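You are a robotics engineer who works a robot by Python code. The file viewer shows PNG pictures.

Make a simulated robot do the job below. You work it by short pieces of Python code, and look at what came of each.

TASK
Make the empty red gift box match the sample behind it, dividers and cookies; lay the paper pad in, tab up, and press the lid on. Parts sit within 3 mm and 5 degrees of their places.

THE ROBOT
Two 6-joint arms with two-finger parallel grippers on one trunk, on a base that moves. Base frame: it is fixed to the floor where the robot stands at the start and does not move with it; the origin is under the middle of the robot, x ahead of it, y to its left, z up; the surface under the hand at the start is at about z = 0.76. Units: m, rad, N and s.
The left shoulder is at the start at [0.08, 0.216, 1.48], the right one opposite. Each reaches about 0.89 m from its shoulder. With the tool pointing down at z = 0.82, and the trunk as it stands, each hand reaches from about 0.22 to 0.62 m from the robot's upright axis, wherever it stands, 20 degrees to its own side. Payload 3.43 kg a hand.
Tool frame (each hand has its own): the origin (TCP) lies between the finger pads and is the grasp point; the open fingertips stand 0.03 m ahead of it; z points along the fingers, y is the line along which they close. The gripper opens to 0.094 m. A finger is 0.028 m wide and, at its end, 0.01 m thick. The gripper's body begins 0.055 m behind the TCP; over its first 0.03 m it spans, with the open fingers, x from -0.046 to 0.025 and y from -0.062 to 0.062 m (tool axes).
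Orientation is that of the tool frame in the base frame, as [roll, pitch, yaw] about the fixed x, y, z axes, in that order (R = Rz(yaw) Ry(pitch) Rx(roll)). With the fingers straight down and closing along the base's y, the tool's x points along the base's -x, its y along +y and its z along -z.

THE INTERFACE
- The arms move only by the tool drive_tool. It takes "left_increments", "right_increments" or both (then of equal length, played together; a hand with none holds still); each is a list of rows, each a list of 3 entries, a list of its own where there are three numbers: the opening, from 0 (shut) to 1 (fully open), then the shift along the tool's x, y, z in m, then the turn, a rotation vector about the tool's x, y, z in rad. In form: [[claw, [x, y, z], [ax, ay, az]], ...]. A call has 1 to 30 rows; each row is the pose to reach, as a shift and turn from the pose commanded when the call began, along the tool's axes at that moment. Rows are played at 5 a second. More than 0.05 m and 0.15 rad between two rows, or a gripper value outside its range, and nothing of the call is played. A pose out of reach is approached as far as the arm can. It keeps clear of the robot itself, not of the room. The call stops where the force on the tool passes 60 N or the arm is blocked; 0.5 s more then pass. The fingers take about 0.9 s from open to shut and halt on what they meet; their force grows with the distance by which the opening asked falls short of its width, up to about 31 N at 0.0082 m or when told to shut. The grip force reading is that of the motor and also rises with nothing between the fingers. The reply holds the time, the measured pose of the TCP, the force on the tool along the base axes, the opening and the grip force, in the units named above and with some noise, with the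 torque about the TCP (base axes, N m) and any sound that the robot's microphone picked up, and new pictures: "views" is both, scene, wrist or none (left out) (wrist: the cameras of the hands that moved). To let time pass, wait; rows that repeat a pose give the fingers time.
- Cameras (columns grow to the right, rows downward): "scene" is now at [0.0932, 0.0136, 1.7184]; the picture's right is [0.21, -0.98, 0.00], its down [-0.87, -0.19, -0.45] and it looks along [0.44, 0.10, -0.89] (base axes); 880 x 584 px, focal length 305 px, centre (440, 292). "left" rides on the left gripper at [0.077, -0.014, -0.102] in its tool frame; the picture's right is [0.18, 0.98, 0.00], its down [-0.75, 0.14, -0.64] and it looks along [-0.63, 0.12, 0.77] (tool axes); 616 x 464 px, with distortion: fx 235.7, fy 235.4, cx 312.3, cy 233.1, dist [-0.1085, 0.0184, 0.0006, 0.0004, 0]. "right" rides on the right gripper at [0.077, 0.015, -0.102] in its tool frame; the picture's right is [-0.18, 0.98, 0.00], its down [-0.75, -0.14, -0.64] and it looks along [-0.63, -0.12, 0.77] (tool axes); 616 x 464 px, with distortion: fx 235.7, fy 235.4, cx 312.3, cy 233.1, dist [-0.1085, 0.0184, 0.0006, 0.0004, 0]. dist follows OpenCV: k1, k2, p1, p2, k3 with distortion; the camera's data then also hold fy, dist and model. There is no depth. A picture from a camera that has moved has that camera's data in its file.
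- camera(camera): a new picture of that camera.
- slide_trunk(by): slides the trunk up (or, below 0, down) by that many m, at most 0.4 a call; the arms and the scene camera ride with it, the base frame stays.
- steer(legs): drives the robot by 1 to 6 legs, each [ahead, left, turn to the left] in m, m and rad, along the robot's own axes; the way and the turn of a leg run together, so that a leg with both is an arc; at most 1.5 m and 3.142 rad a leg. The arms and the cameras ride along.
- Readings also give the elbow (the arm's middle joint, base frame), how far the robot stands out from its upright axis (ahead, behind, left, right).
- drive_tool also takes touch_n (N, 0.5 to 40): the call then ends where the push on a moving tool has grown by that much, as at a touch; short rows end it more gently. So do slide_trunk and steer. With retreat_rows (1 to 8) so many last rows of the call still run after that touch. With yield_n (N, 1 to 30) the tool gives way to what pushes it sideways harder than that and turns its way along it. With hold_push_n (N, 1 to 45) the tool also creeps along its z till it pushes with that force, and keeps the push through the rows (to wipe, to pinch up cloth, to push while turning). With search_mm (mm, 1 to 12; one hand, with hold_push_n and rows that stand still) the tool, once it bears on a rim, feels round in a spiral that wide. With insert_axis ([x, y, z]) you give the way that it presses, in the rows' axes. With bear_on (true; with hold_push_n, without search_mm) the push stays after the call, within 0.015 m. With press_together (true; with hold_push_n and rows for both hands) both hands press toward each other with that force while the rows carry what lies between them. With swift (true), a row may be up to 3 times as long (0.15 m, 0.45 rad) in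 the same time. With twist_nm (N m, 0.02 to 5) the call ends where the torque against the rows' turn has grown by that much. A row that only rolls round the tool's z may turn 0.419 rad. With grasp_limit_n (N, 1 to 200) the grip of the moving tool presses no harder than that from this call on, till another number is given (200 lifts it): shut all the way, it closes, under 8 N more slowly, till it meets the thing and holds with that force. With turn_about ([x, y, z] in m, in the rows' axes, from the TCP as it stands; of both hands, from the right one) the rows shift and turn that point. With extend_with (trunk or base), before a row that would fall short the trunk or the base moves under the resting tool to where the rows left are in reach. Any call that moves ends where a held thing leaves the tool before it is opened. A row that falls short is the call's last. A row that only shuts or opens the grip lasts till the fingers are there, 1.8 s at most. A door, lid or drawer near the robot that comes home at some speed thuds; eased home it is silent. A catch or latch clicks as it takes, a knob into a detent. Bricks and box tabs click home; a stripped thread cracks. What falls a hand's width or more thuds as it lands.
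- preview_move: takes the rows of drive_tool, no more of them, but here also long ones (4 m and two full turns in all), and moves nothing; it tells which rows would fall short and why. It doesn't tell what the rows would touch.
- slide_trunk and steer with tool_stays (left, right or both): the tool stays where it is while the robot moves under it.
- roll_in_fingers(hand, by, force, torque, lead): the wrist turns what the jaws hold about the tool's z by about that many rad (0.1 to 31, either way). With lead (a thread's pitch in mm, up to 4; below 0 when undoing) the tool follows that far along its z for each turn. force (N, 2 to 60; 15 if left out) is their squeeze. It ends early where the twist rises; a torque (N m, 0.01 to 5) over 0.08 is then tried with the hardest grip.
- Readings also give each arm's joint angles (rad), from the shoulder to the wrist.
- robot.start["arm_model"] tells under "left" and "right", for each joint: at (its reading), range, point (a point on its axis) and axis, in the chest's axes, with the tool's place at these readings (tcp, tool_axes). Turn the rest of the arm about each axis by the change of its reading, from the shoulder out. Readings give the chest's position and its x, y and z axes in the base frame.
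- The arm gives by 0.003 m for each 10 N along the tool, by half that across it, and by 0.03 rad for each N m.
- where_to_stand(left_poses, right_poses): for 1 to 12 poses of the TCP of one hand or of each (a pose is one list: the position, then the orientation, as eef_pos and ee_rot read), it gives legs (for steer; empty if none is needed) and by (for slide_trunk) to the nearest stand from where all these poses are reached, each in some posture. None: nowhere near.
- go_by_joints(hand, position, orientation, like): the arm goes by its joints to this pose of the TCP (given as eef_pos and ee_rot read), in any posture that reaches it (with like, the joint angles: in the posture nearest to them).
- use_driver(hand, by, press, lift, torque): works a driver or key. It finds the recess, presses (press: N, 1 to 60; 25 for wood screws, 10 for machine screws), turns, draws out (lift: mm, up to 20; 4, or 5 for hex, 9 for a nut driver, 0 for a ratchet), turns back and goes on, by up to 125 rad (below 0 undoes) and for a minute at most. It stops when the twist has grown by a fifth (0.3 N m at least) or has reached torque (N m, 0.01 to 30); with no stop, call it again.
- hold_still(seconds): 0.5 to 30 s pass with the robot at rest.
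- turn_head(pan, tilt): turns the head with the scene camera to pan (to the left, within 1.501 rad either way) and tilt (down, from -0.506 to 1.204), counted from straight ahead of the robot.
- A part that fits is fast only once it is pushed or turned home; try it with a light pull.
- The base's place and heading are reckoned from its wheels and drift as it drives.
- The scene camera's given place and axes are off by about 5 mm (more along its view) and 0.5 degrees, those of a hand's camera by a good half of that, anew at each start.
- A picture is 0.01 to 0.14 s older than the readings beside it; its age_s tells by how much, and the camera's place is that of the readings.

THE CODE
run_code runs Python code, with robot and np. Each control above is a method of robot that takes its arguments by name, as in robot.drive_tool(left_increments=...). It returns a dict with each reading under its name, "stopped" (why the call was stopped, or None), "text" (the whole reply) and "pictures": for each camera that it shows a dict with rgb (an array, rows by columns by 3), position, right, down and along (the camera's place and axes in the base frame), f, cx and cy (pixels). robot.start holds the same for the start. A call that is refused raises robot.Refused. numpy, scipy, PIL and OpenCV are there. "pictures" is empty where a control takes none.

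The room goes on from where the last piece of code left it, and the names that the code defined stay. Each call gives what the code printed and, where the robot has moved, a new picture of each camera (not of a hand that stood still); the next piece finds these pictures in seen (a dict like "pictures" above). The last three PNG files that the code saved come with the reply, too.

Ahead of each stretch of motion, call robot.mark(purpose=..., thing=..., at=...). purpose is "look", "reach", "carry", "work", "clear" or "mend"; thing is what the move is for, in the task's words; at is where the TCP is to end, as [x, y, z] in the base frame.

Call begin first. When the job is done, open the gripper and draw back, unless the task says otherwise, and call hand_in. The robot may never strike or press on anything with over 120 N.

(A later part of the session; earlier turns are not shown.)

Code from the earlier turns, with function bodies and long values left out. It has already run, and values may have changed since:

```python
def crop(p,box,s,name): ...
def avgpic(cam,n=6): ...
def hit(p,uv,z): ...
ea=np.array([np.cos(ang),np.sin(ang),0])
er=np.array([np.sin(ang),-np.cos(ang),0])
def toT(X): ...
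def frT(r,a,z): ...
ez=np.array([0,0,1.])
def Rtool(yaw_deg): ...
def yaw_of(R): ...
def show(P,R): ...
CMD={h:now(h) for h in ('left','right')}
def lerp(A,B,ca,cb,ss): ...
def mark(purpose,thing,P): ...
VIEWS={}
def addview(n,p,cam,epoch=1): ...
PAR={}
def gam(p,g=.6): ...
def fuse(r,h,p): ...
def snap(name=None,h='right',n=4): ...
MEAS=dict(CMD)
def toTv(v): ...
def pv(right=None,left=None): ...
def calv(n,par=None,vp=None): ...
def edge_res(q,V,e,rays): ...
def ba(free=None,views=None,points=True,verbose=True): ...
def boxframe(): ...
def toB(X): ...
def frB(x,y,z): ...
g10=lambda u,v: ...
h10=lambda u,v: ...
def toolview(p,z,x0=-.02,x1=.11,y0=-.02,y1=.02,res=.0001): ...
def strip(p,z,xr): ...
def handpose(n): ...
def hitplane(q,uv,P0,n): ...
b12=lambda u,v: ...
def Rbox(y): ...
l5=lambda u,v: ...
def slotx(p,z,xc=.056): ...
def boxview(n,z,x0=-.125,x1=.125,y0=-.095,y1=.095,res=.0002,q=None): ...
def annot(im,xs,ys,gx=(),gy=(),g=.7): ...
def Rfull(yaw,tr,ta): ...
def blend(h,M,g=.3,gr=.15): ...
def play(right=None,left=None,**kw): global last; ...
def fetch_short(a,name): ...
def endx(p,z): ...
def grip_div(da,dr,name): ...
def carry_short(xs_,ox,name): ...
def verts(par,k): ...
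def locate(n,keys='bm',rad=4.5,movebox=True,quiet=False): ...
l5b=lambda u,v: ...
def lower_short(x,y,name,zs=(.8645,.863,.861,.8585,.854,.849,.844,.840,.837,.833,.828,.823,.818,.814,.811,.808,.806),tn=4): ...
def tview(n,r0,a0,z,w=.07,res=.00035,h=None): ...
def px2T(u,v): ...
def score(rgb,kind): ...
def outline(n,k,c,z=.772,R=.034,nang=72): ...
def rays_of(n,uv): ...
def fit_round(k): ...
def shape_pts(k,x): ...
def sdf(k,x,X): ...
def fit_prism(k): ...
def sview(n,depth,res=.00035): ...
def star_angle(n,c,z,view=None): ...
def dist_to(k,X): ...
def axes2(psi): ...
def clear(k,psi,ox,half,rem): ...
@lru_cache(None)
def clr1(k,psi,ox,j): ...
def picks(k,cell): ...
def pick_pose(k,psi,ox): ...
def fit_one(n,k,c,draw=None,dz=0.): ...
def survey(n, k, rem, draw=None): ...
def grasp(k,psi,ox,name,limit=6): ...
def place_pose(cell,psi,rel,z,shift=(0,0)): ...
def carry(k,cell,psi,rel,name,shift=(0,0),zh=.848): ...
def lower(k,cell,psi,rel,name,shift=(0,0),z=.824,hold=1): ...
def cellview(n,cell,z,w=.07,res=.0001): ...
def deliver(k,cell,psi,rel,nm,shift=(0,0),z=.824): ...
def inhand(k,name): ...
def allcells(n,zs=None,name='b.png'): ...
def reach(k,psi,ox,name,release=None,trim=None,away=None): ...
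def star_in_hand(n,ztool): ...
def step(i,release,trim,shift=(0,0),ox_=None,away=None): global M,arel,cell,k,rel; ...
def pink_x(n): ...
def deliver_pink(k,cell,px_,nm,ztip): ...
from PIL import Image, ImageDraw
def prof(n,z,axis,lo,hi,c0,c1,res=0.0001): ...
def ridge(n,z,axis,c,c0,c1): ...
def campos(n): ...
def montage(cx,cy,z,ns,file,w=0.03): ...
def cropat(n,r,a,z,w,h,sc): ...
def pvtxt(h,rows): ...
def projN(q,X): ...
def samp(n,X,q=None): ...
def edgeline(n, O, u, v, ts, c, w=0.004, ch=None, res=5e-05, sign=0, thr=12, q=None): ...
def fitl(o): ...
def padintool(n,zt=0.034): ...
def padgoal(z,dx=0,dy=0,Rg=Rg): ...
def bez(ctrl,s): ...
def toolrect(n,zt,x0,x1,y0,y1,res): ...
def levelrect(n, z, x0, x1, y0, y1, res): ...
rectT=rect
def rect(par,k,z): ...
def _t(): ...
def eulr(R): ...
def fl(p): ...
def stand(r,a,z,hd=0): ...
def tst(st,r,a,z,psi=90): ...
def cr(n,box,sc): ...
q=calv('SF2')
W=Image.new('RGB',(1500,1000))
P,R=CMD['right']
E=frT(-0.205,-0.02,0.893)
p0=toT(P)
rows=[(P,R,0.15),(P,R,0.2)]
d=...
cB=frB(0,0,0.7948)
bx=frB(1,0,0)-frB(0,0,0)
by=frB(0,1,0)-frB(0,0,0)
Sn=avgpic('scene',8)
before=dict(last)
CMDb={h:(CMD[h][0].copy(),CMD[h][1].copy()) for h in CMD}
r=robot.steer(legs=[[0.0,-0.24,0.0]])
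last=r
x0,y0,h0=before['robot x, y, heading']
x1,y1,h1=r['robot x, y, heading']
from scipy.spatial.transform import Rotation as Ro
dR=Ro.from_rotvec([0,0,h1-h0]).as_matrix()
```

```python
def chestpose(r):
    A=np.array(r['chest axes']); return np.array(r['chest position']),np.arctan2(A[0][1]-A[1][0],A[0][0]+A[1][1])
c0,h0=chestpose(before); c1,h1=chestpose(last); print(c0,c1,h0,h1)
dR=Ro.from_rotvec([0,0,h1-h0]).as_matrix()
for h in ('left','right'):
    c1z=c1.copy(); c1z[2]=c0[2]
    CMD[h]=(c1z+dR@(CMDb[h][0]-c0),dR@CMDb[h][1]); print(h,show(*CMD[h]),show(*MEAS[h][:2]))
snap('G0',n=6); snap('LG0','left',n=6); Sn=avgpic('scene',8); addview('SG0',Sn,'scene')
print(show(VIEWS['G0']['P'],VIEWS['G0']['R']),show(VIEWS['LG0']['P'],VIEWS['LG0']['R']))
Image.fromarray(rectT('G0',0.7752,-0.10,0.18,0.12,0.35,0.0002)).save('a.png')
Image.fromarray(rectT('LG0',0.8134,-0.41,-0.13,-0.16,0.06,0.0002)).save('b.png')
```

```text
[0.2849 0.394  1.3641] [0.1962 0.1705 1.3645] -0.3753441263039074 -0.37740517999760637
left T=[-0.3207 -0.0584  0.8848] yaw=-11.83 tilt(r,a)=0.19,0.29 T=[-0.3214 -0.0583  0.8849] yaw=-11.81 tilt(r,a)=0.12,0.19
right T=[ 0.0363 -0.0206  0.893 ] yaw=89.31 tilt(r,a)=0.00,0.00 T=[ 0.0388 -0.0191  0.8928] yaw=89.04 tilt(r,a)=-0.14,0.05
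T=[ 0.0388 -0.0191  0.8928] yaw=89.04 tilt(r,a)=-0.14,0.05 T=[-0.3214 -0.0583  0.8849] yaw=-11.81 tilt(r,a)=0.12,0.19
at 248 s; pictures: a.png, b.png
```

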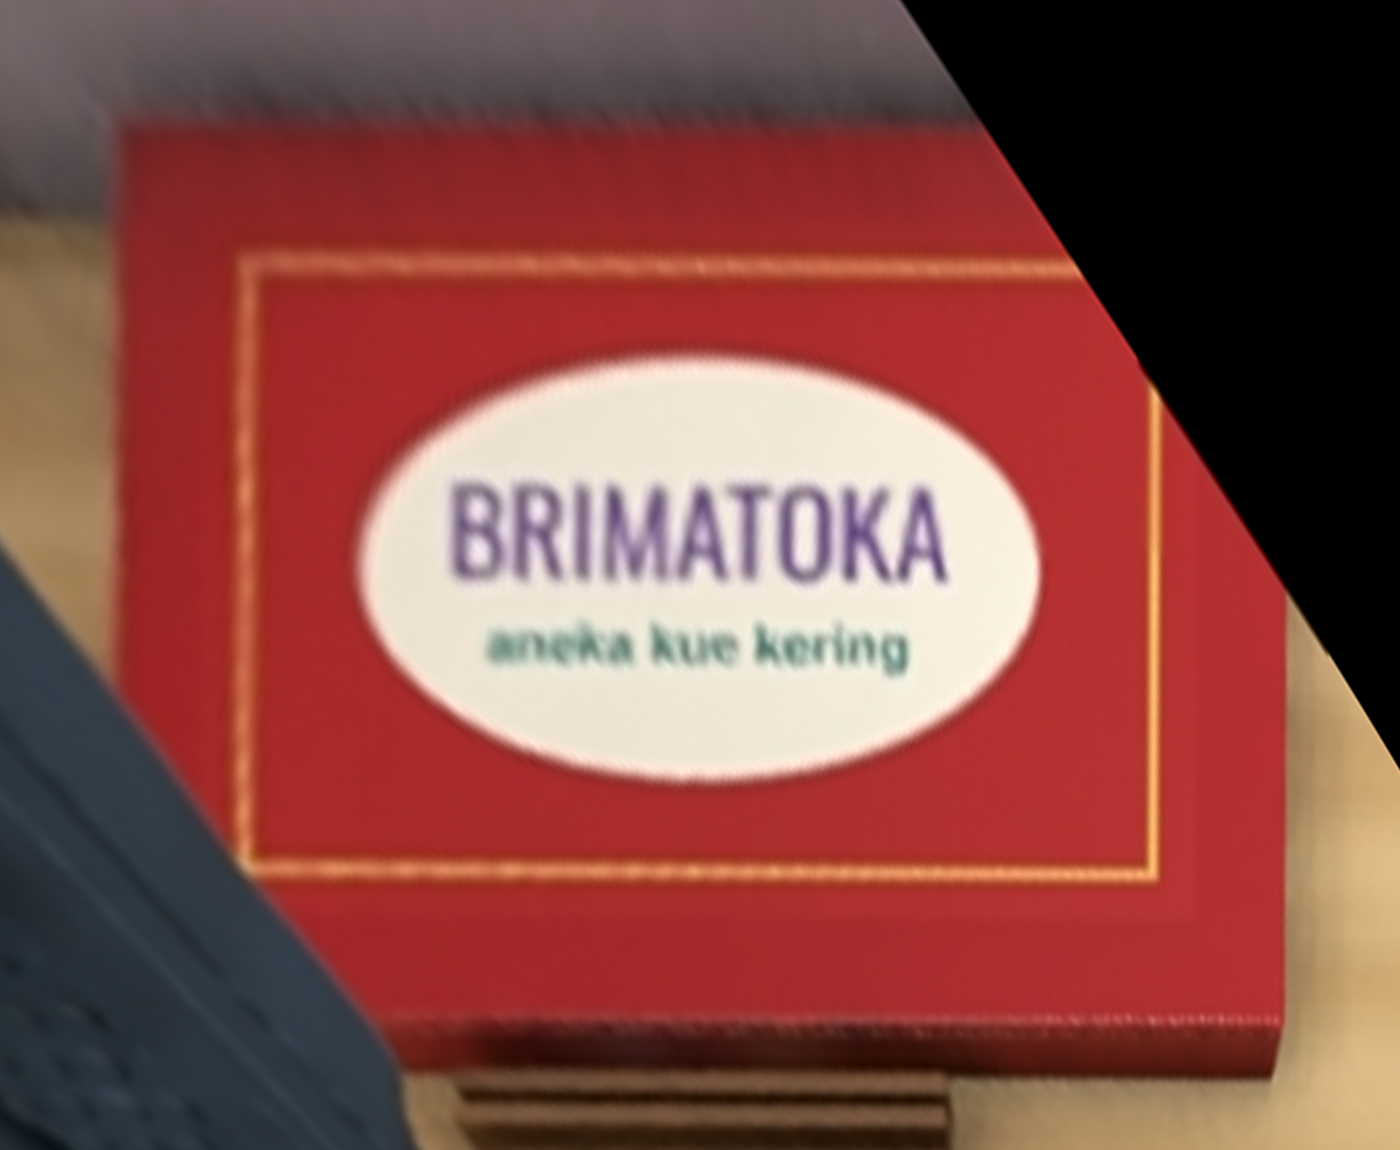

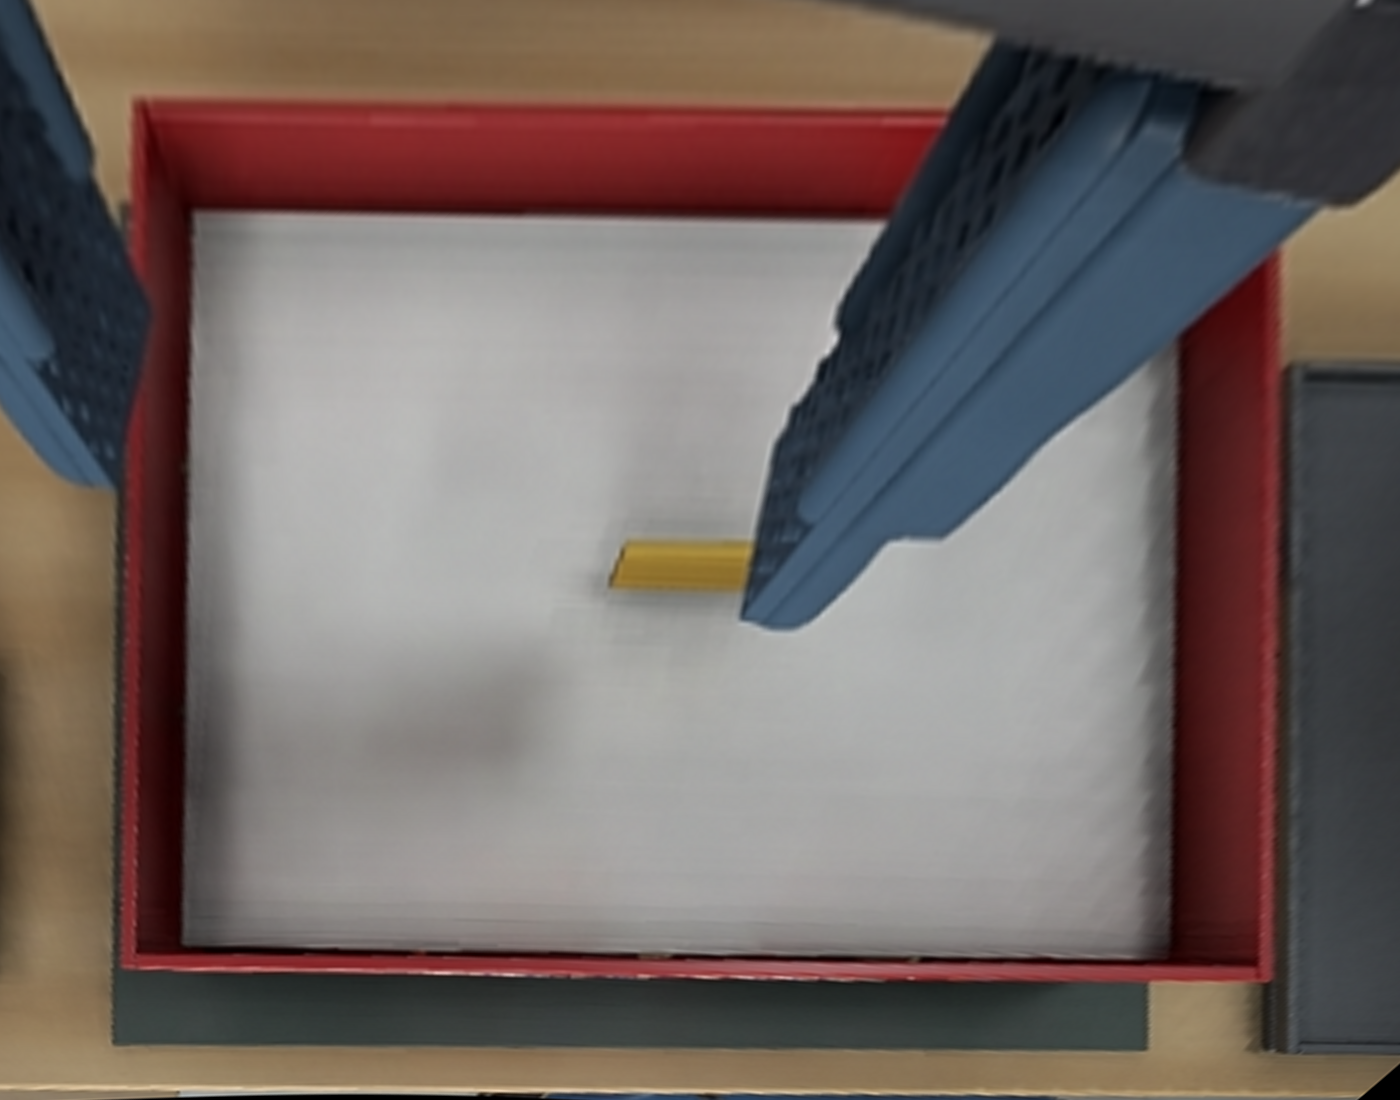

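```python
LC=np.array([0.0406,0.236]); LY=-0.35
def lidpt(x,y,z):
    t=np.radians(LY); return frT(LC[0]+np.cos(t)*x-np.sin(t)*y,LC[1]+np.sin(t)*x+np.cos(t)*y,z)
RL=Rtool(90+LY)
GLh=lidpt(-0.1175-0.0138-0.0045,0,0.933); GRh=lidpt(0.1175+0.0138+0.0055,0,0.933)
AL,AR=CMD['left'],CMD['right']
cl=[toT(AL[0]),(-0.16,-0.01,0.888),(-0.095,0.09,0.935),toT(GLh)]
cr_=[toT(AR[0]),(0.13,0.04,0.897),(0.17,0.14,0.933),toT(GRh)]
N=17; tt=np.arange(1,N+1)/N
vel=np.minimum(1,np.minimum((np.arange(N)+0.7)/3,(N-np.arange(N)-0.3)/3.5)); ss=np.cumsum(vel)/vel.sum()
rl=[];rr=[]
for s in ss:
    rl.append((frT(*bez(cl,s)),lerp(AL,(GLh,RL),1,1,[s])[0][1],1.0)); rr.append((frT(*bez(cr_,s)),lerp(AR,(GRh,RL),1,1,[s])[0][1],1.0))
for i in range(N): print(np.round(toT(rl[i][0]),3),round(yaw_of(rl[i][1]),1),np.round(toT(rr[i][0]),3))
ok=pv(right=rr,left=rl); print(ok)
if ok is True:
    mark('reach','lid',lidpt(0.131,0,0.793))
    r=play(right=rr,left=rl)
    snap('G1',n=6); snap('LG1','left',n=6); print(r['text'])
```

```text
[-0.313 -0.056  0.885] -10.2 [ 0.041 -0.018  0.893]
[-0.294 -0.05   0.886] -6.1 [ 0.052 -0.01   0.894]
[-0.267 -0.039  0.888] 0.4 [0.068 0.003 0.896]
[-0.239 -0.025  0.891] 7.5 [0.084 0.018 0.898]
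[-0.214 -0.01   0.895] 14.7 [0.099 0.034 0.901]
[-0.191  0.007  0.899] 21.9 [0.113 0.051 0.905]
[-0.171  0.025  0.904] 29.0 [0.125 0.069 0.909]
[-0.154  0.044  0.909] 36.2 [0.135 0.087 0.913]
[-0.139  0.066  0.914] 43.4 [0.145 0.106 0.917]
[-0.126  0.088  0.919] 50.5 [0.153 0.125 0.921]
[-0.115  0.112  0.923] 57.7 [0.16  0.145 0.924]
[-0.107  0.138  0.927] 64.9 [0.166 0.165 0.928]
[-0.101  0.165  0.93 ] 72.0 [0.17  0.185 0.93 ]
[-0.097  0.193  0.932] 79.2 [0.174 0.206 0.932]
[-0.096  0.216  0.933] 84.7 [0.176 0.221 0.933]
[-0.095  0.231  0.933] 88.2 [0.177 0.231 0.933]
[-0.095  0.237  0.933] 89.7 [0.177 0.235 0.933]
True
right T=[0.1804 0.236  0.9333] yaw=89.56 tilt(r,a)=-0.09,-0.03 err(mm) [3.  0.9 0.3] open 0.0939 grip 0.1 F [-0.3  0.2  0.3] Tq [-0.01 -0.    0.01] t 251.6
left T=[-0.0973  0.2374  0.931 ] yaw=89.80 tilt(r,a)=0.06,-0.30 err(mm) [-2.1  0.6 -2. ] open 0.0937 grip 0.0 F [-0.9  0.3  0.4] Tq [ 0.01  0.02 -0.02] t 251.6
time: 251.6
left_eef_pos: [0.8571, 0.0031, 0.9311]
left_ee_rot: [3.136, -0.001, -1.95]
left_wrist_force: [0.6, 0.7, 0.4]
left_ft_torque: [0.01, -0.02, -0.02]
left_opening: 0.0937
left_gripper_force: 0.0
left_joint angles: [-0.215, 0.819, 0.0, 0.845, 0.002, -1.669, 1.784]
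left_elbow: [0.5935, 0.1816, 1.1445]
right_eef_pos: [0.7536, -0.2547, 0.9338]
right_ee_rot: [3.141, 0.003, -1.955]
right_wrist_force: [0.3, 0.2, 0.3]
right_ft_torque: [0.0, 0.01, 0.01]
right_opening: 0.0939
right_gripper_force: 0.1
right_joint angles: [-0.04, 0.754, 0.0, 0.974, 0.0, -1.728, -1.525]
right_elbow: [0.4505, -0.1493, 1.1248]
left joints allow a turn about the tool's z of: [4.712, -1.222]
right joints allow a turn about the tool's z of: [4.538, -1.396]
trunk travel left (down, up): [-0.696, 0.144]
robot x, y, heading: [0.1969, 0.1714, -0.378]
stands out: [0.738, 0.38, 0.348, 0.358]
chest position: [0.1972, 0.1724, 1.3636]
chest axes: [[0.9297, -0.3684, -0.0004], [0.3684, 0.9297, 0.0001], [0.0003, -0.0003, 1.0]]
head pan, tilt: [0.213, 1.107]
at 252 s; pictures: scene, right, left
```

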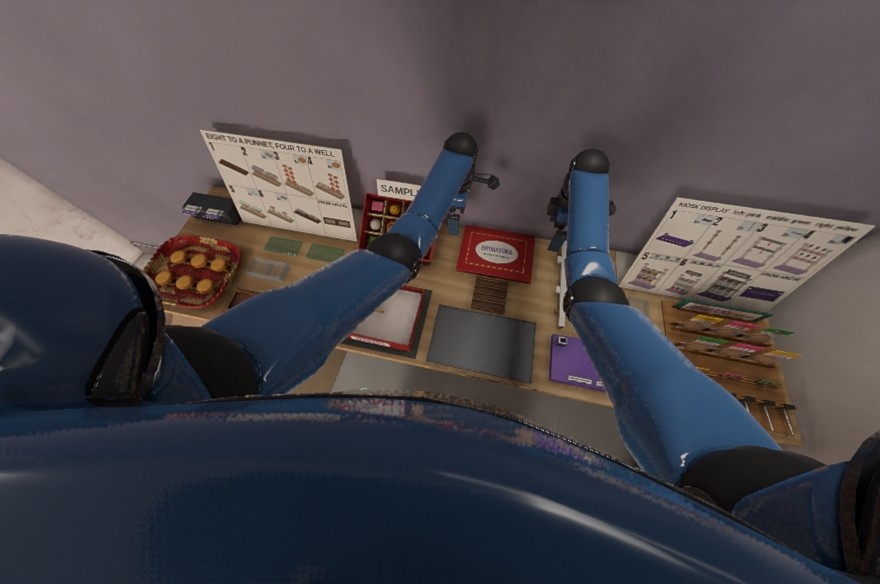

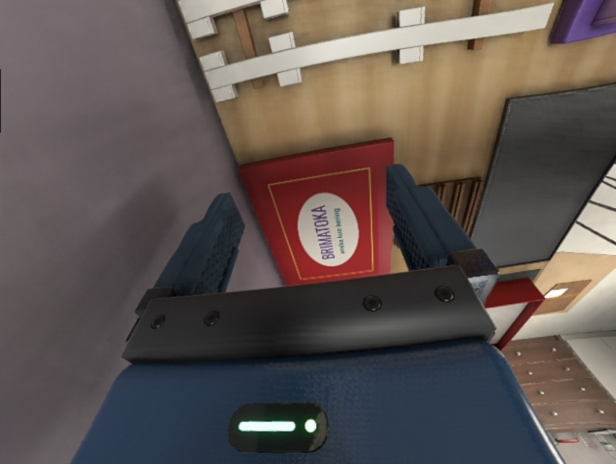

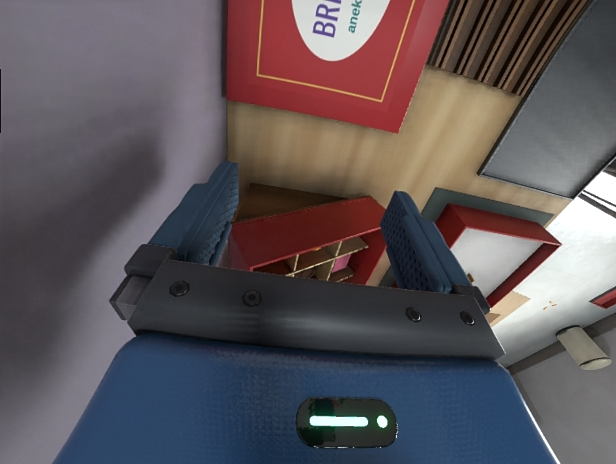

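```python
def lidedges(n,z=0.7752,c=None,yaw=None,keys='lrfb',w=0.005):
    c=frT(LC[0],LC[1],z) if c is None else c; t=np.radians(LY if yaw is None else yaw)
    u=er*np.cos(t)+ea*np.sin(t); v=np.cross(ez,u); out={}
    cam=VIEWS[n]['cam']
    xs=np.arange(-0.112,-0.05,0.004) if cam=='left' else np.arange(0.05,0.112,0.004)
    if 'l' in keys: out['l']=fitl(edgeline(n,c,v,u,np.arange(-0.08,0.081,0.005),-0.1175,w=w,ch=(1,-1,0),sign=1))
    if 'r' in keys: out['r']=fitl(edgeline(n,c,v,u,np.arange(-0.08,0.081,0.005),0.1175,w=w,ch=(1,-1,0),sign=-1))
    if 'f' in keys: out['f']=fitl(edgeline(n,c,u,v,xs,-0.0895,w=w,ch=(1,-1,0),sign=1))
    if 'b' in keys: out['b']=fitl(edgeline(n,c,u,v,xs,0.0895,w=w,ch=(1,-1,0),sign=-1))
    for k,o in out.items(): print(n,k,o and (tuple(map(float,o['mid'])),float(o['deg']),o['n'],float(o['sd'])))
    return out
lidedges('LG1',keys='lfb'); lidedges('G1',keys='rfb')
W=Image.new('RGB',(1500,1150))
W.paste(Image.fromarray(rectT('LG1',0.7752,-0.13,0.02,0.12,0.35,0.0002)),(0,0))
W.paste(Image.fromarray(rectT('G1',0.7752,0.07,0.22,0.12,0.35,0.0002)),(750,0))
W.save('a.png')
print(toT(np.array(calv('LG1')['position'])),toT(np.array(calv('G1')['position'])))
```

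```text
LG1 l ((-2.2, -118.43), 0.0, 32, 0.04)
LG1 f ((-82.0, -87.35), -0.38, 16, 0.07)
LG1 b ((-82.0, 92.01), -0.03, 16, 0.03)
G1 r ((-1.9, 118.62), 0.03, 31, 0.29)
G1 f ((100.0, -88.24), 0.17, 6, 0.09)
G1 b ((80.0, 91.52), 0.14, 16, 0.07)
[-0.0221  0.2538  1.0294] [0.2569 0.219  1.0308]
at 252 s; pictures: a.png
```

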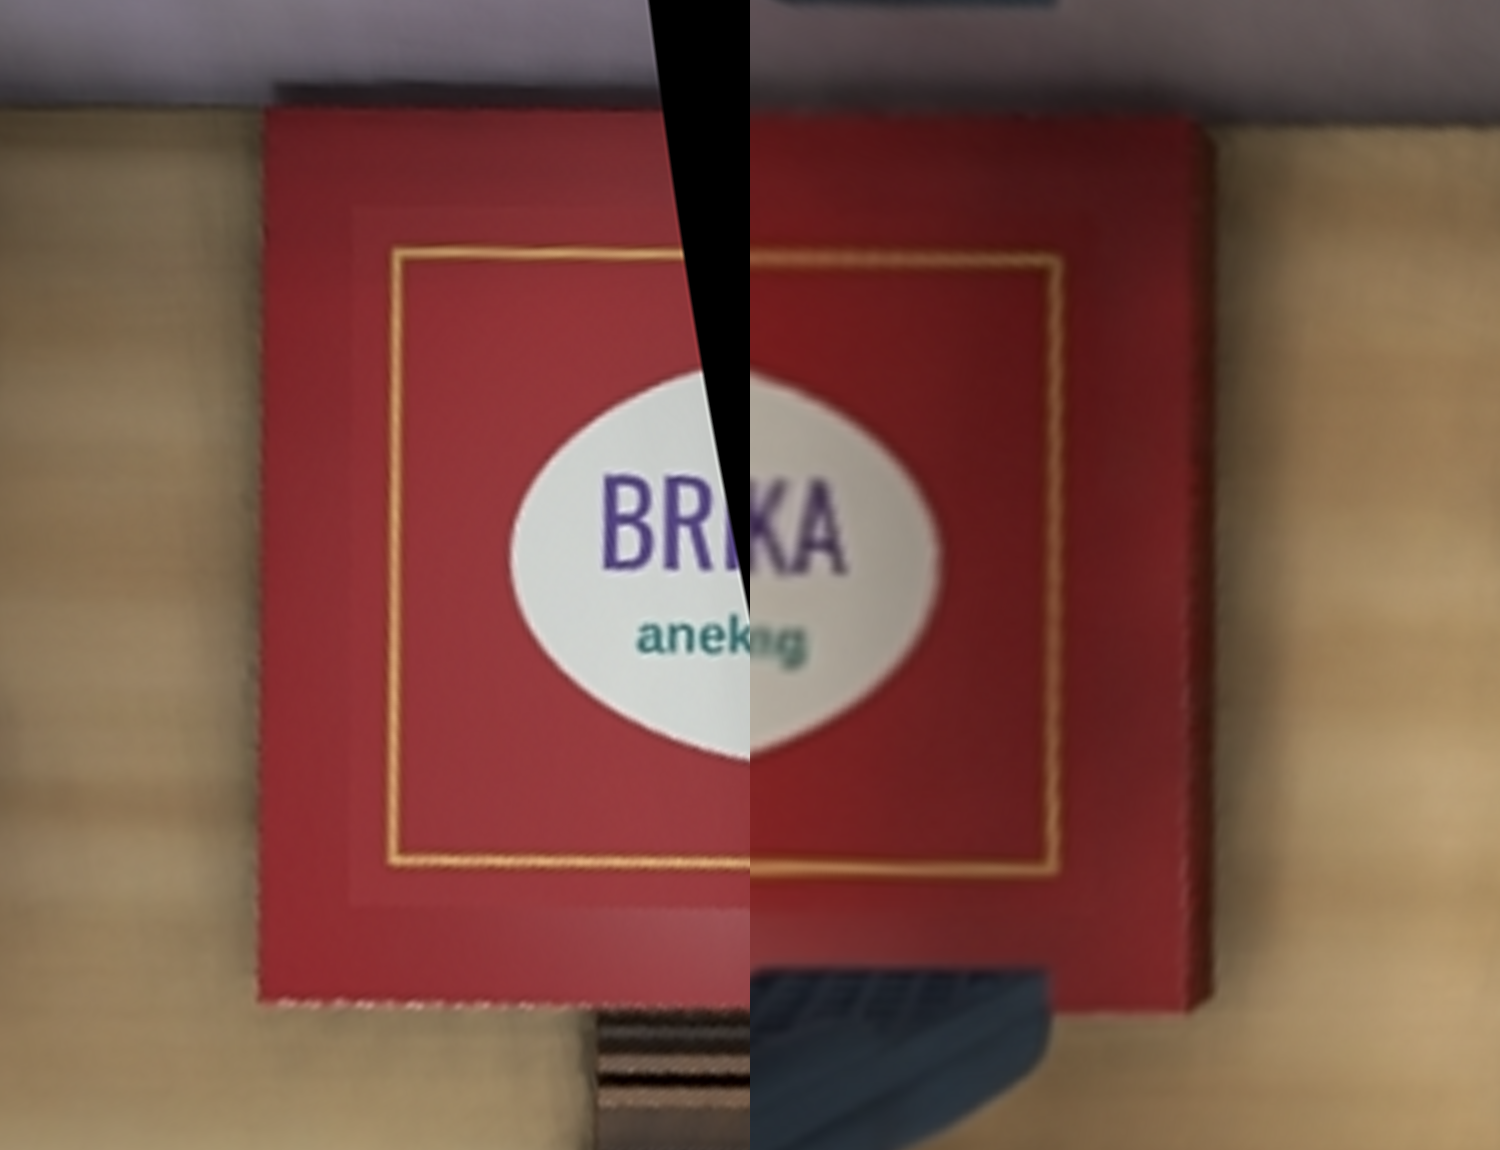

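```python
LC=np.array([0.0402,0.238]); LY=-0.33
def rebase(before,after):
    c0,h0=chestpose(before); c1,h1=chestpose(after); return c1-c0,h1-h0
before=dict(last)
r=robot.slide_trunk(by=-0.095,touch_n=5); last=r
print(r['text']); print(r['stopped'],rebase(before,r))
for h in ('left','right'):
    CMD[h]=(CMD[h][0]+np.array([0,0,r['trunk travel left (down, up)'][0]*-1-before['trunk travel left (down, up)'][0]*-1]),CMD[h][1])
    p=robot.camera(camera=h); MEAS[h]=fuse(r,h,p['pictures'][h])
    print(h,show(*CMD[h]),'|',show(*MEAS[h][:2]))
snap('G2',n=6); snap('LG2','left',n=6)
lidedges('LG2',keys='lfb'); lidedges('G2',keys='rfb')
```

```text
time: 257.9
left_eef_pos: [0.8561, 0.0035, 0.8366]
left_ee_rot: [3.138, -0.001, -1.952]
left_wrist_force: [-0.9, -0.2, -1.0]
left_ft_torque: [-0.02, -0.01, -0.01]
left_opening: 0.0937
left_gripper_force: 0.1
left_joint angles: [-0.215, 0.82, 0.0, 0.834, 0.002, -1.66, 1.784]
left_elbow: [0.5926, 0.1784, 1.0537]
right_eef_pos: [0.753, -0.2551, 0.8399]
right_ee_rot: [3.141, 0.001, -1.953]
right_wrist_force: [0.7, 0.0, 0.0]
right_ft_torque: [0.01, 0.05, -0.01]
right_opening: 0.0939
right_gripper_force: 0.0
right_joint angles: [-0.038, 0.754, 0.0, 0.967, 0.0, -1.719, -1.527]
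right_elbow: [0.4522, -0.1503, 1.0347]
trunk travel left (down, up): [-0.601, 0.239]
robot x, y, heading: [0.1969, 0.1714, -0.378]
stands out: [0.738, 0.38, 0.348, 0.358]
chest position: [0.1976, 0.1728, 1.2722]
chest axes: [[0.9297, -0.3684, -0.0003], [0.3684, 0.9297, 0.0], [0.0002, -0.0001, 1.0]]
head pan, tilt: [0.213, 1.107]
None (array([ 0.0004,  0.0004, -0.0914]), np.float64(0.0))
left T=[-0.0952  0.2368  0.838 ] yaw=89.65 tilt(r,a)=0.00,-0.00 | T=[-0.0977  0.2371  0.8369] yaw=89.74 tilt(r,a)=0.05,-0.25
right T=[0.1774 0.2352 0.838 ] yaw=89.65 tilt(r,a)=0.00,0.00 | T=[0.1812 0.2363 0.8395] yaw=89.58 tilt(r,a)=-0.05,0.04
LG2 l ((-1.6, -118.92), 0.04, 32, 0.03)
LG2 f ((-84.0, -89.79), -0.41, 15, 0.02)
LG2 b ((-84.0, 89.62), -0.09, 15, 0.03)
G2 r ((2.5, 118.2), -0.28, 24, 0.45)
G2 f None
G2 b ((60.0, 89.26), -13.73, 6, 0.99)
at 258 s; pictures: scene, right, left
```

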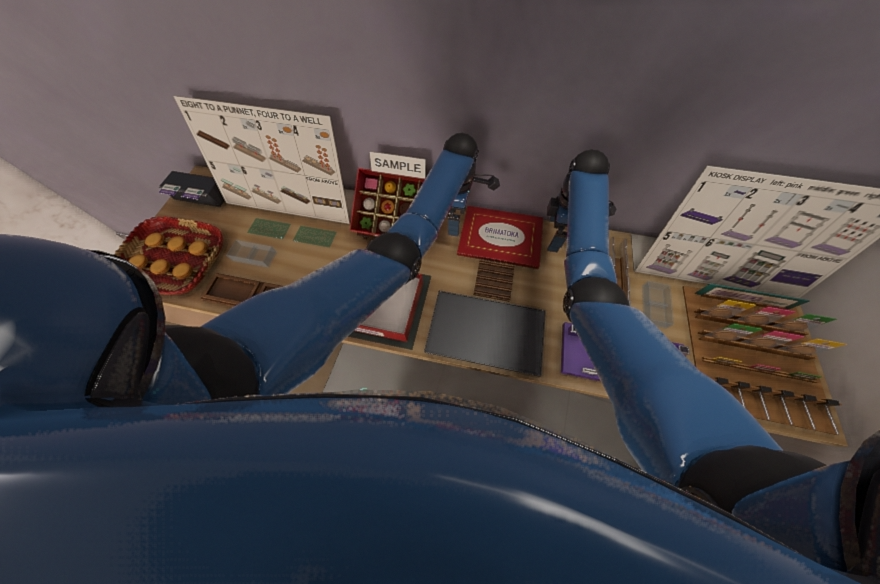

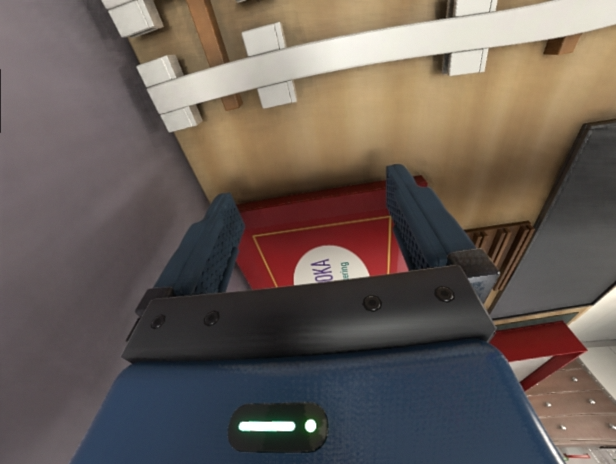

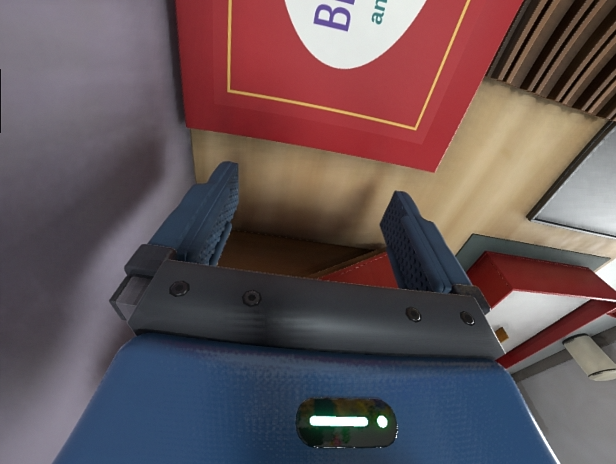

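```python
for h in ('left','right'): blend(h,MEAS[h],0.5,0.3)
RL=Rtool(90+LY)
GL_=lidpt(-0.1189-0.0138-0.0038,0,0.7937); GR_=lidpt(0.1175+0.0138+0.0045,0,0.7937)
ss=[0.15,0.42,0.68,0.86,0.96,1.0]
rl=lerp(CMD['left'],(GL_,RL),1.0,1.0,ss); rr=lerp(CMD['right'],(GR_,RL),1.0,1.0,ss)
print(pv(right=rr,left=rl))
r=play(right=rr,left=rl,touch_n=5)
snap('G3',n=6); snap('LG3','left',n=6)
lidedges('LG3',keys='lfb'); lidedges('G3',keys='r')
print(r['text'])
```

```text
True
right T=[0.1785 0.2372 0.7931] yaw=89.58 tilt(r,a)=-0.05,-0.01 err(mm) [ 2.5  0.  -0.6] open 0.0939 grip 0.0 F [ 0.6 -0.3  0. ] Tq [-0.01 -0.04  0.  ] t 260.5
left T=[-0.0962  0.2396  0.7917] yaw=89.72 tilt(r,a)=0.02,-0.25 err(mm) [ 0.1  0.8 -2. ] open 0.0937 grip 0.0 F [-0.2  0.5 -0.7] Tq [ 0.02  0.01 -0.01] t 260.5
LG3 l ((2.9, -118.53), 0.04, 29, 0.02)
LG3 f ((-82.0, -88.83), -0.44, 16, 0.06)
LG3 b ((-86.0, 90.77), -0.11, 14, 0.02)
G3 r ((0.0, 118.66), 0.22, 21, 0.38)
time: 260.5
left_eef_pos: [0.8581, 0.0004, 0.7906]
left_ee_rot: [3.138, -0.001, -1.952]
left_wrist_force: [0.5, 0.0, -0.7]
left_ft_torque: [0.0, -0.02, -0.01]
left_opening: 0.0937
left_gripper_force: 0.0
left_joint angles: [-0.216, 0.86, 0.0, 0.616, 0.002, -1.48, 1.784]
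left_elbow: [0.6009, 0.1751, 1.0621]
right_eef_pos: [0.7543, -0.254, 0.7931]
right_ee_rot: [3.141, 0.001, -1.953]
right_wrist_force: [-0.5, -0.4, 0.0]
right_ft_torque: [-0.03, 0.02, 0.0]
right_opening: 0.0939
right_gripper_force: 0.0
right_joint angles: [-0.044, 0.768, 0.0, 0.798, 0.0, -1.566, -1.522]
right_elbow: [0.4553, -0.1487, 1.0366]
left joints allow a turn about the tool's z of: [4.712, -1.222]
right joints allow a turn about the tool's z of: [4.538, -1.396]
trunk travel left (down, up): [-0.601, 0.239]
robot x, y, heading: [0.1969, 0.1714, -0.378]
stands out: [0.739, 0.38, 0.348, 0.358]
chest position: [0.1977, 0.1728, 1.2722]
chest axes: [[0.9297, -0.3684, -0.0003], [0.3684, 0.9297, 0.0001], [0.0003, -0.0002, 1.0]]
head pan, tilt: [0.213, 1.107]
at 260 s; pictures: scene, right, left
```

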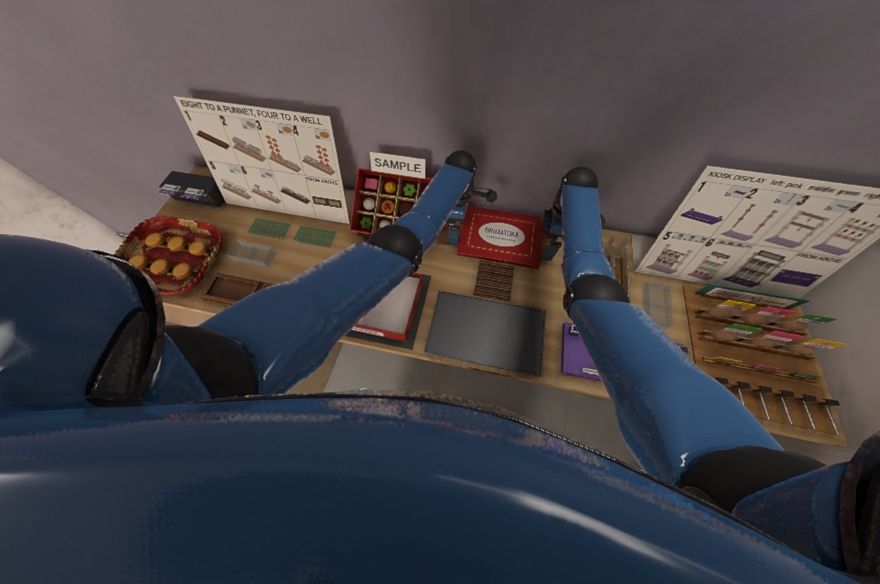

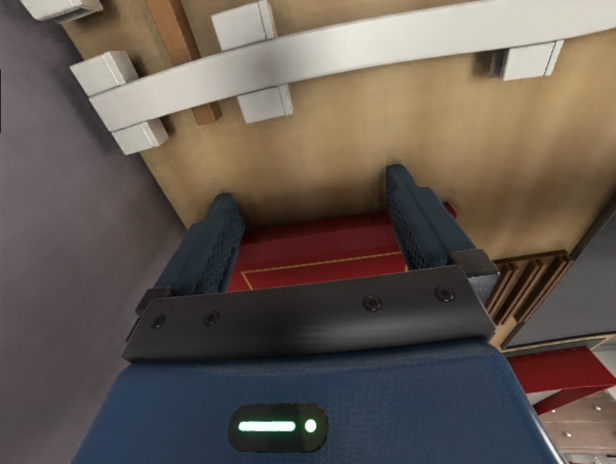

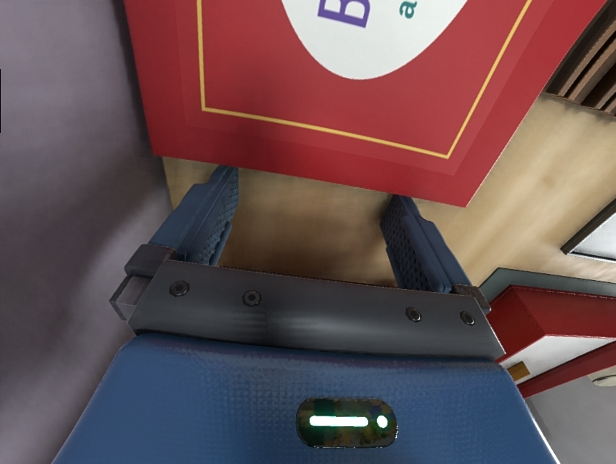

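```python
OP=0.56
AL,AR=CMD['left'],CMD['right']
GL_=AL[0]+er*0.0025+ez*0.0015-ea*0.0005; GR_=AR[0]-er*0.0048+ez*0.0002+ea*0.0006
rl=lerp(AL,(GL_,AL[1]),1.0,OP,[0.5,1.0,1.0]); rr=lerp(AR,(GR_,AR[1]),1.0,OP,[0.5,1.0,1.0])
rl=[(P,R,OP) for P,R,c in rl]; rr=[(P,R,OP) for P,R,c in rr]
r=play(right=rr,left=rl)
def meas2(r):
    for h in ('left','right'):
        p=robot.camera(camera=h); MEAS[h]=fuse(r,h,p['pictures'][h])
        F=toTv(np.array(r[h+'_wrist_force'])); Fm=r.get(h+'_mean force')
        print(h,show(*MEAS[h][:2]),'F',np.round(F,1),'Fm',None if Fm is None else np.round(toTv(np.array(Fm)),1),'Tq',np.round(toTv(np.array(r[h+'_ft_torque'])),2),'open',r[h+'_opening'])
    print('span',round(float((MEAS['right'][0]-MEAS['left'][0])@er),4),'t',r['time'],'stopped',r['stopped'])
    known={'stopped','text','time','pictures','trunk travel left (down, up)','robot x, y, heading','stands out','chest position','chest axes','head pan, tilt'}
    ex={k:v for k,v in r.items() if k not in known and not any(k.endswith(s) for s in ('eef_pos','ee_rot','wrist_force','ft_torque','_opening','gripper_force','joint angles','_elbow',"tool's z of",'mean force'))}
    if ex: print(ex)
MID=[-0.1313,0.0,0.025]
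still=[[OP,[0.,0.,0.],[0.,0.,0.]]]*5
r=robot.drive_tool(left_increments=still,right_increments=still,hold_push_n=8,press_together=True,turn_about=MID); last=r
meas2(r); print(r['text'])
```

```text
right T=[0.1727 0.239  0.7934] yaw=89.55 tilt(r,a)=-0.06,0.02 err(mm) [ 1.5  1.2 -0.5] open 0.0527 grip 0.0 F [ 1.   0.3 -0.5] Tq [ 0.01  0.   -0.02] t 261.5
left T=[-0.0959  0.238   0.7934] yaw=89.72 tilt(r,a)=0.04,-0.21 err(mm) [-2.1 -0.3 -1.8] open 0.0521 grip 0.0 F [ 0.  -0.9 -0.4] Tq [-0.01  0.03 -0.05] t 261.5
left T=[-0.0946  0.2379  0.794 ] yaw=89.71 tilt(r,a)=-0.37,-0.30 F [-7.1  1.3  0.7] Fm [-6.3 -0.1  1.1] Tq [ 0.    0.13 -0.1 ] open 0.0521
right T=[0.1706 0.2391 0.7928] yaw=89.65 tilt(r,a)=0.42,-0.11 F [ 7.3 -1.3  1. ] Fm [ 6.5 -0.2  0.1] Tq [-0.   -0.16  0.11] open 0.0527
span 0.2652 t 262.7 stopped None
time: 262.7
left_eef_pos: [0.8566, 0.0009, 0.7931]
left_ee_rot: [3.136, 0.006, -1.951]
left_wrist_force: [3.8, 6.1, 0.7]
left_mean force: [2.24, 5.92, 1.13]
left_ft_torque: [0.12, -0.05, -0.1]
left_opening: 0.0521
left_gripper_force: 0.1
left_joint angles: [-0.223, 0.86, 0.0, 0.623, -0.005, -1.489, 1.791]
left_elbow: [0.5947, 0.1769, 1.0642]
right_eef_pos: [0.7594, -0.2473, 0.7927]
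right_ee_rot: [3.139, -0.008, -1.953]
right_wrist_force: [-3.9, -6.3, 1.0]
right_mean force: [-2.57, -6.01, 0.14]
right_ft_torque: [-0.15, 0.06, 0.11]
right_opening: 0.0527
right_gripper_force: 0.4
right_joint angles: [-0.058, 0.782, 0.0, 0.77, -0.007, -1.553, -1.51]
right_elbow: [0.4612, -0.1447, 1.0409]
left joints allow a turn about the tool's z of: [4.712, -1.222]
right joints allow a turn about the tool's z of: [4.363, -1.396]
trunk travel left (down, up): [-0.601, 0.239]
robot x, y, heading: [0.1969, 0.1714, -0.378]
stands out: [0.726, 0.38, 0.348, 0.358]
chest position: [0.1974, 0.1731, 1.2723]
chest axes: [[0.9297, -0.3684, 0.0], [0.3684, 0.9297, -0.0001], [0.0, 0.0001, 1.0]]
head pan, tilt: [0.213, 1.107]
at 263 s; pictures: scene, right, left
```

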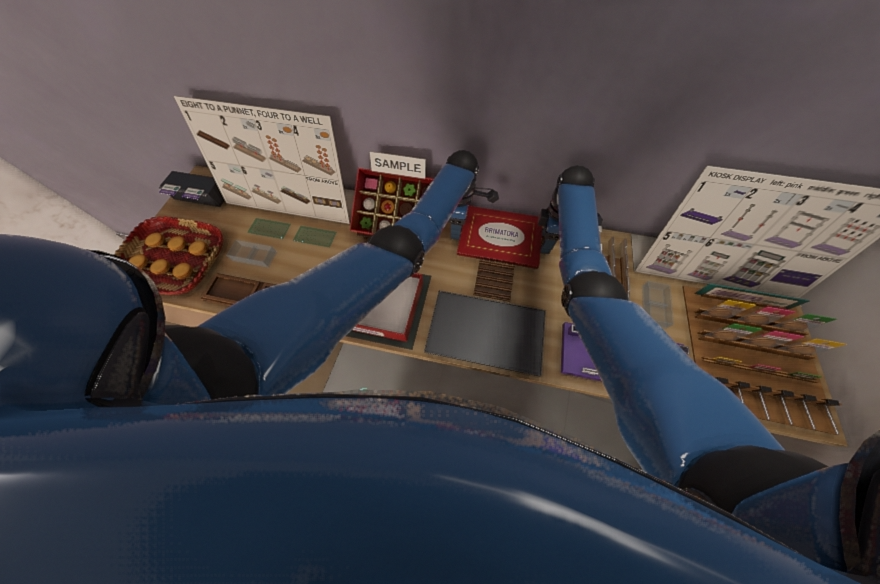

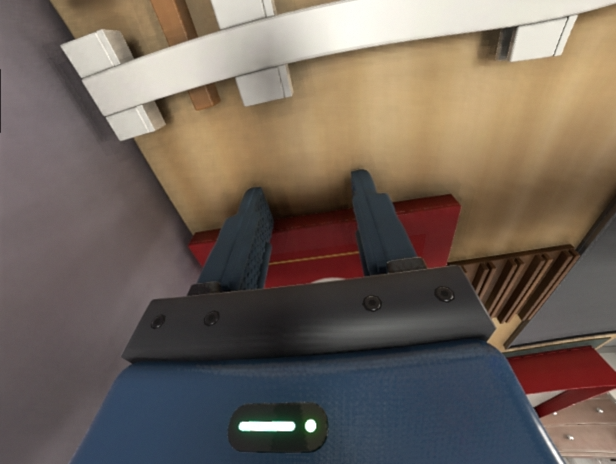

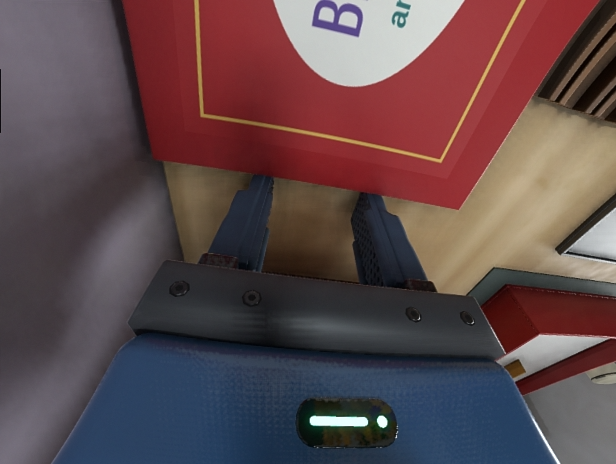

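```python
snap('G4',n=6); snap('LG4','left',n=6)
def both(dPs,dyaws=None,push=8,op=None,**kw):
    # dPs: shifts of the lid's middle in the base frame, dyaws in degrees (to the left), from the call's start
    dyaws=dyaws if dyaws is not None else [0]*len(dPs); op=OP if op is None else op
    inc={}
    for h in ('left','right'):
        R=RH[h]
        inc[h+'_increments']=[[float(op),[float(x) for x in R.T@np.asarray(d)],[float(x) for x in R.T@(ez*np.radians(y))]] for d,y in zip(dPs,dyaws)]
    if kw.pop('preview',False): return robot.preview_move(**inc)['text']
    if push: kw.update(hold_push_n=push,press_together=True)
    r=robot.drive_tool(**inc,turn_about=MID,**kw); globals()['last']=r
    meas2(r); return r
RH={h:CMD[h][1].copy() for h in CMD}
mark('carry','lid',frT(-0.2694+0.1313,-0.0477,0.834))
r=both([ez*d for d in (0.002,0.007,0.013,0.017,0.018)])
snap('G5',n=6); snap('LG5','left',n=6)
def lidinhand(n):
    v=VIEWS[n]; P,R=v['P'],v['R']; x,y=R[:,0],R[:,1]; out={}
    if v['cam']=='left':
        c=P+R[:,2]*0.0188
        out['end']=fitl(edgeline(n,c,y,x,np.r_[np.arange(-0.085,-0.045,0.004),np.arange(-0.02,0.02,0.004),np.arange(0.05,0.086,0.004)],0.0145,ch=(1,-1,0),sign=1))
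        out['back']=fitl(edgeline(n,c,x,y,np.arange(0.02,0.09,0.004),-0.09,ch=(1,-1,0),sign=1))
        out['front']=fitl(edgeline(n,c,x,y,np.arange(0.02,0.09,0.004),0.09,ch=(1,-1,0),sign=-1))
    else:
        c=P+R[:,2]*0.0176
        out['front']=fitl(edgeline(n,c,x,y,np.arange(-0.06,-0.018,0.003),0.09,ch=(1,-1,0),sign=-1))
        out['back']=fitl(edgeline(n,c,x,y,np.arange(-0.03,-0.016,0.002),-0.09,ch=(1,-1,0),sign=1))
    print(n,{k:o and (tuple(map(float,o['mid'])),float(o['deg'])) for k,o in out.items()})
for n in ('LG4','LG5','G4','G5'): lidinhand(n)
```

```text
left T=[-0.0943  0.2381  0.8103] yaw=89.64 tilt(r,a)=-0.39,-0.28 F [-7.9  0.7 -0.9] Fm None Tq [ 0.04  0.17 -0.13] open 0.0521
right T=[0.1702 0.2387 0.8098] yaw=89.57 tilt(r,a)=0.33,-0.12 F [ 8.1  0.6 -0.2] Fm None Tq [-0.04 -0.18  0.08] open 0.0527
span 0.2645 t 264.2 stopped None
LG4 {'end': ((-4.7, 14.33), 0.08), 'back': ((48.0, -92.25), -0.1), 'front': ((54.0, 88.29), 0.78)}
LG5 {'end': ((-4.7, 14.38), 0.05), 'back': ((48.0, -92.21), -0.11), 'front': ((54.0, 88.33), 0.78)}
G4 {'front': ((-40.5, 91.63), -0.35), 'back': ((-24.0, -88.31), 0.28)}
G5 {'front': ((-40.5, 91.6), -0.72), 'back': ((-24.0, -88.36), 0.14)}
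at 264 s; pictures: scene, right, left
```

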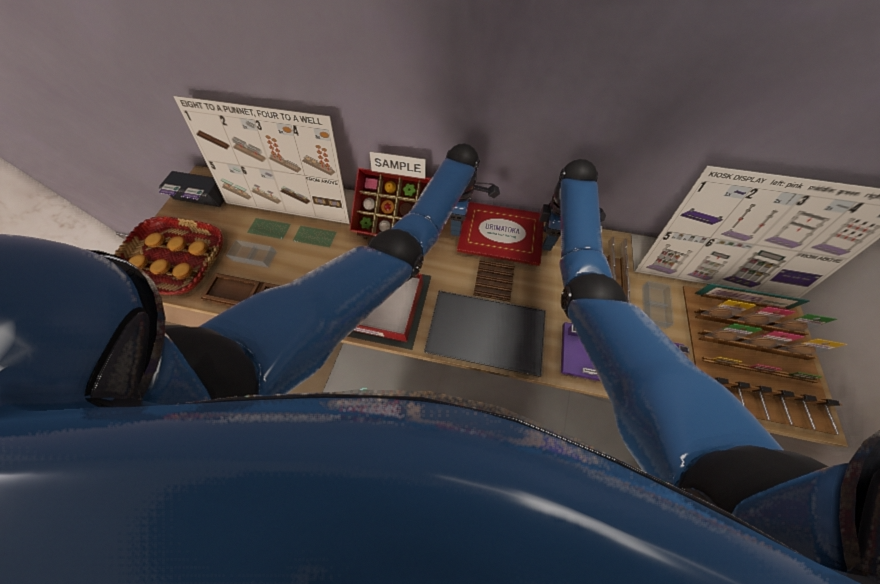

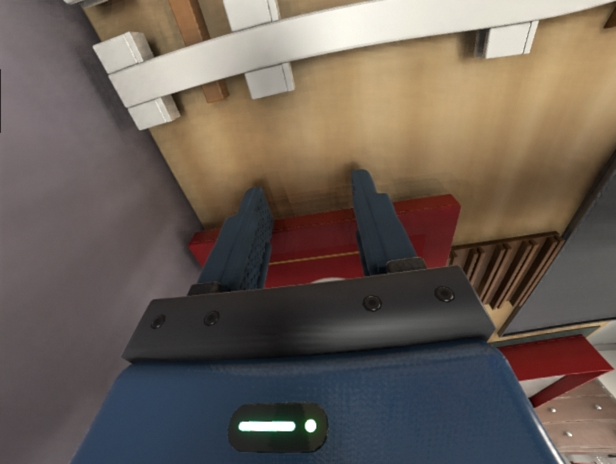

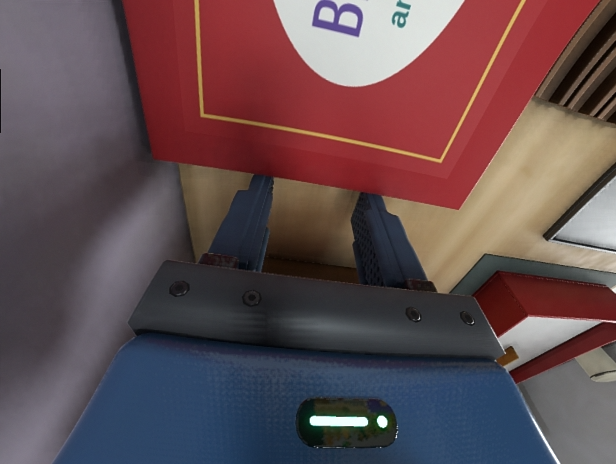

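```python
r=robot.slide_trunk(by=0.105); last=r
meas2(r); print(r['chest position'],r['trunk travel left (down, up)'])
snap('G6',n=4); snap('LG6','left',n=4)
for n in ('LG6','G6'): lidinhand(n)
def lidmid():
    return (MEAS['left'][0]+MEAS['right'][0])/2
m0=toT(lidmid()); print(m0)
BOXC=np.array([-0.2694,-0.0477]); BOXY=-0.61
goal=np.array([BOXC[0],BOXC[1],0.8565])
ctrl=[m0,(m0[0]+0.008,0.06,m0[2]-0.005),(0.03,-0.055,0.875),goal]
S=np.linspace(0,1,400); pts=np.array([bez(ctrl,s) for s in S]); Lc=np.r_[0,np.cumsum(np.linalg.norm(np.diff(pts,axis=0),axis=1))]
N=24; vel=np.minimum(1,np.minimum((np.arange(N)+0.5)/5,(N-np.arange(N)-0.5)/6)); ss=np.cumsum(vel)/vel.sum()
path=np.array([[np.interp(s*Lc[-1],Lc,pts[:,k]) for k in range(3)] for s in ss])
print(Lc[-1]); print(np.round(path,3))
dPs=[frT(*p)-frT(*m0) for p in path]; dy=[(BOXY-LY)*s for s in ss]
print(both(dPs,dy,preview=True))
```

```text
left T=[-0.0934  0.2374  0.9156] yaw=89.68 tilt(r,a)=-0.38,-0.33 F [-7.5 -0.1  0.1] Fm None Tq [ 0.    0.21 -0.1 ] open 0.0521
right T=[0.1715 0.2385 0.9141] yaw=89.56 tilt(r,a)=0.41,-0.20 F [ 7.5  1.1 -1.3] Fm None Tq [-0.01 -0.12  0.06] open 0.0527
span 0.265 t 266.1 stopped None
[0.1978, 0.1717, 1.3751] [-0.706, 0.134]
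LG6 {'end': ((-4.7, 14.37), -0.0), 'back': ((48.0, -92.13), -0.18), 'front': ((56.0, 88.53), 0.91)}
G6 {'front': ((-39.9, 91.46), 0.6), 'back': ((-24.0, -88.2), 0.06)}
[0.039  0.2379 0.9148]
0.5129653329457617
[[ 0.039  0.235  0.915]
 [ 0.04   0.227  0.914]
 [ 0.04   0.213  0.914]
 [ 0.04   0.194  0.913]
 [ 0.04   0.169  0.911]
 [ 0.039  0.141  0.909]
 [ 0.036  0.114  0.906]
 [ 0.03   0.087  0.902]
 [ 0.021  0.061  0.898]
 [ 0.008  0.037  0.893]
 [-0.009  0.016  0.888]
 [-0.03  -0.002  0.884]
 [-0.053 -0.016  0.879]
 [-0.078 -0.026  0.875]
 [-0.105 -0.034  0.871]
 [-0.132 -0.04   0.868]
 [-0.159 -0.044  0.865]
 [-0.186 -0.046  0.863]
 [-0.212 -0.047  0.861]
 [-0.233 -0.048  0.859]
 [-0.249 -0.048  0.858]
 [-0.26  -0.048  0.857]
 [-0.267 -0.048  0.857]
 [-0.269 -0.048  0.856]]
every row is in reach
at 266 s; pictures: scene, right, left
```

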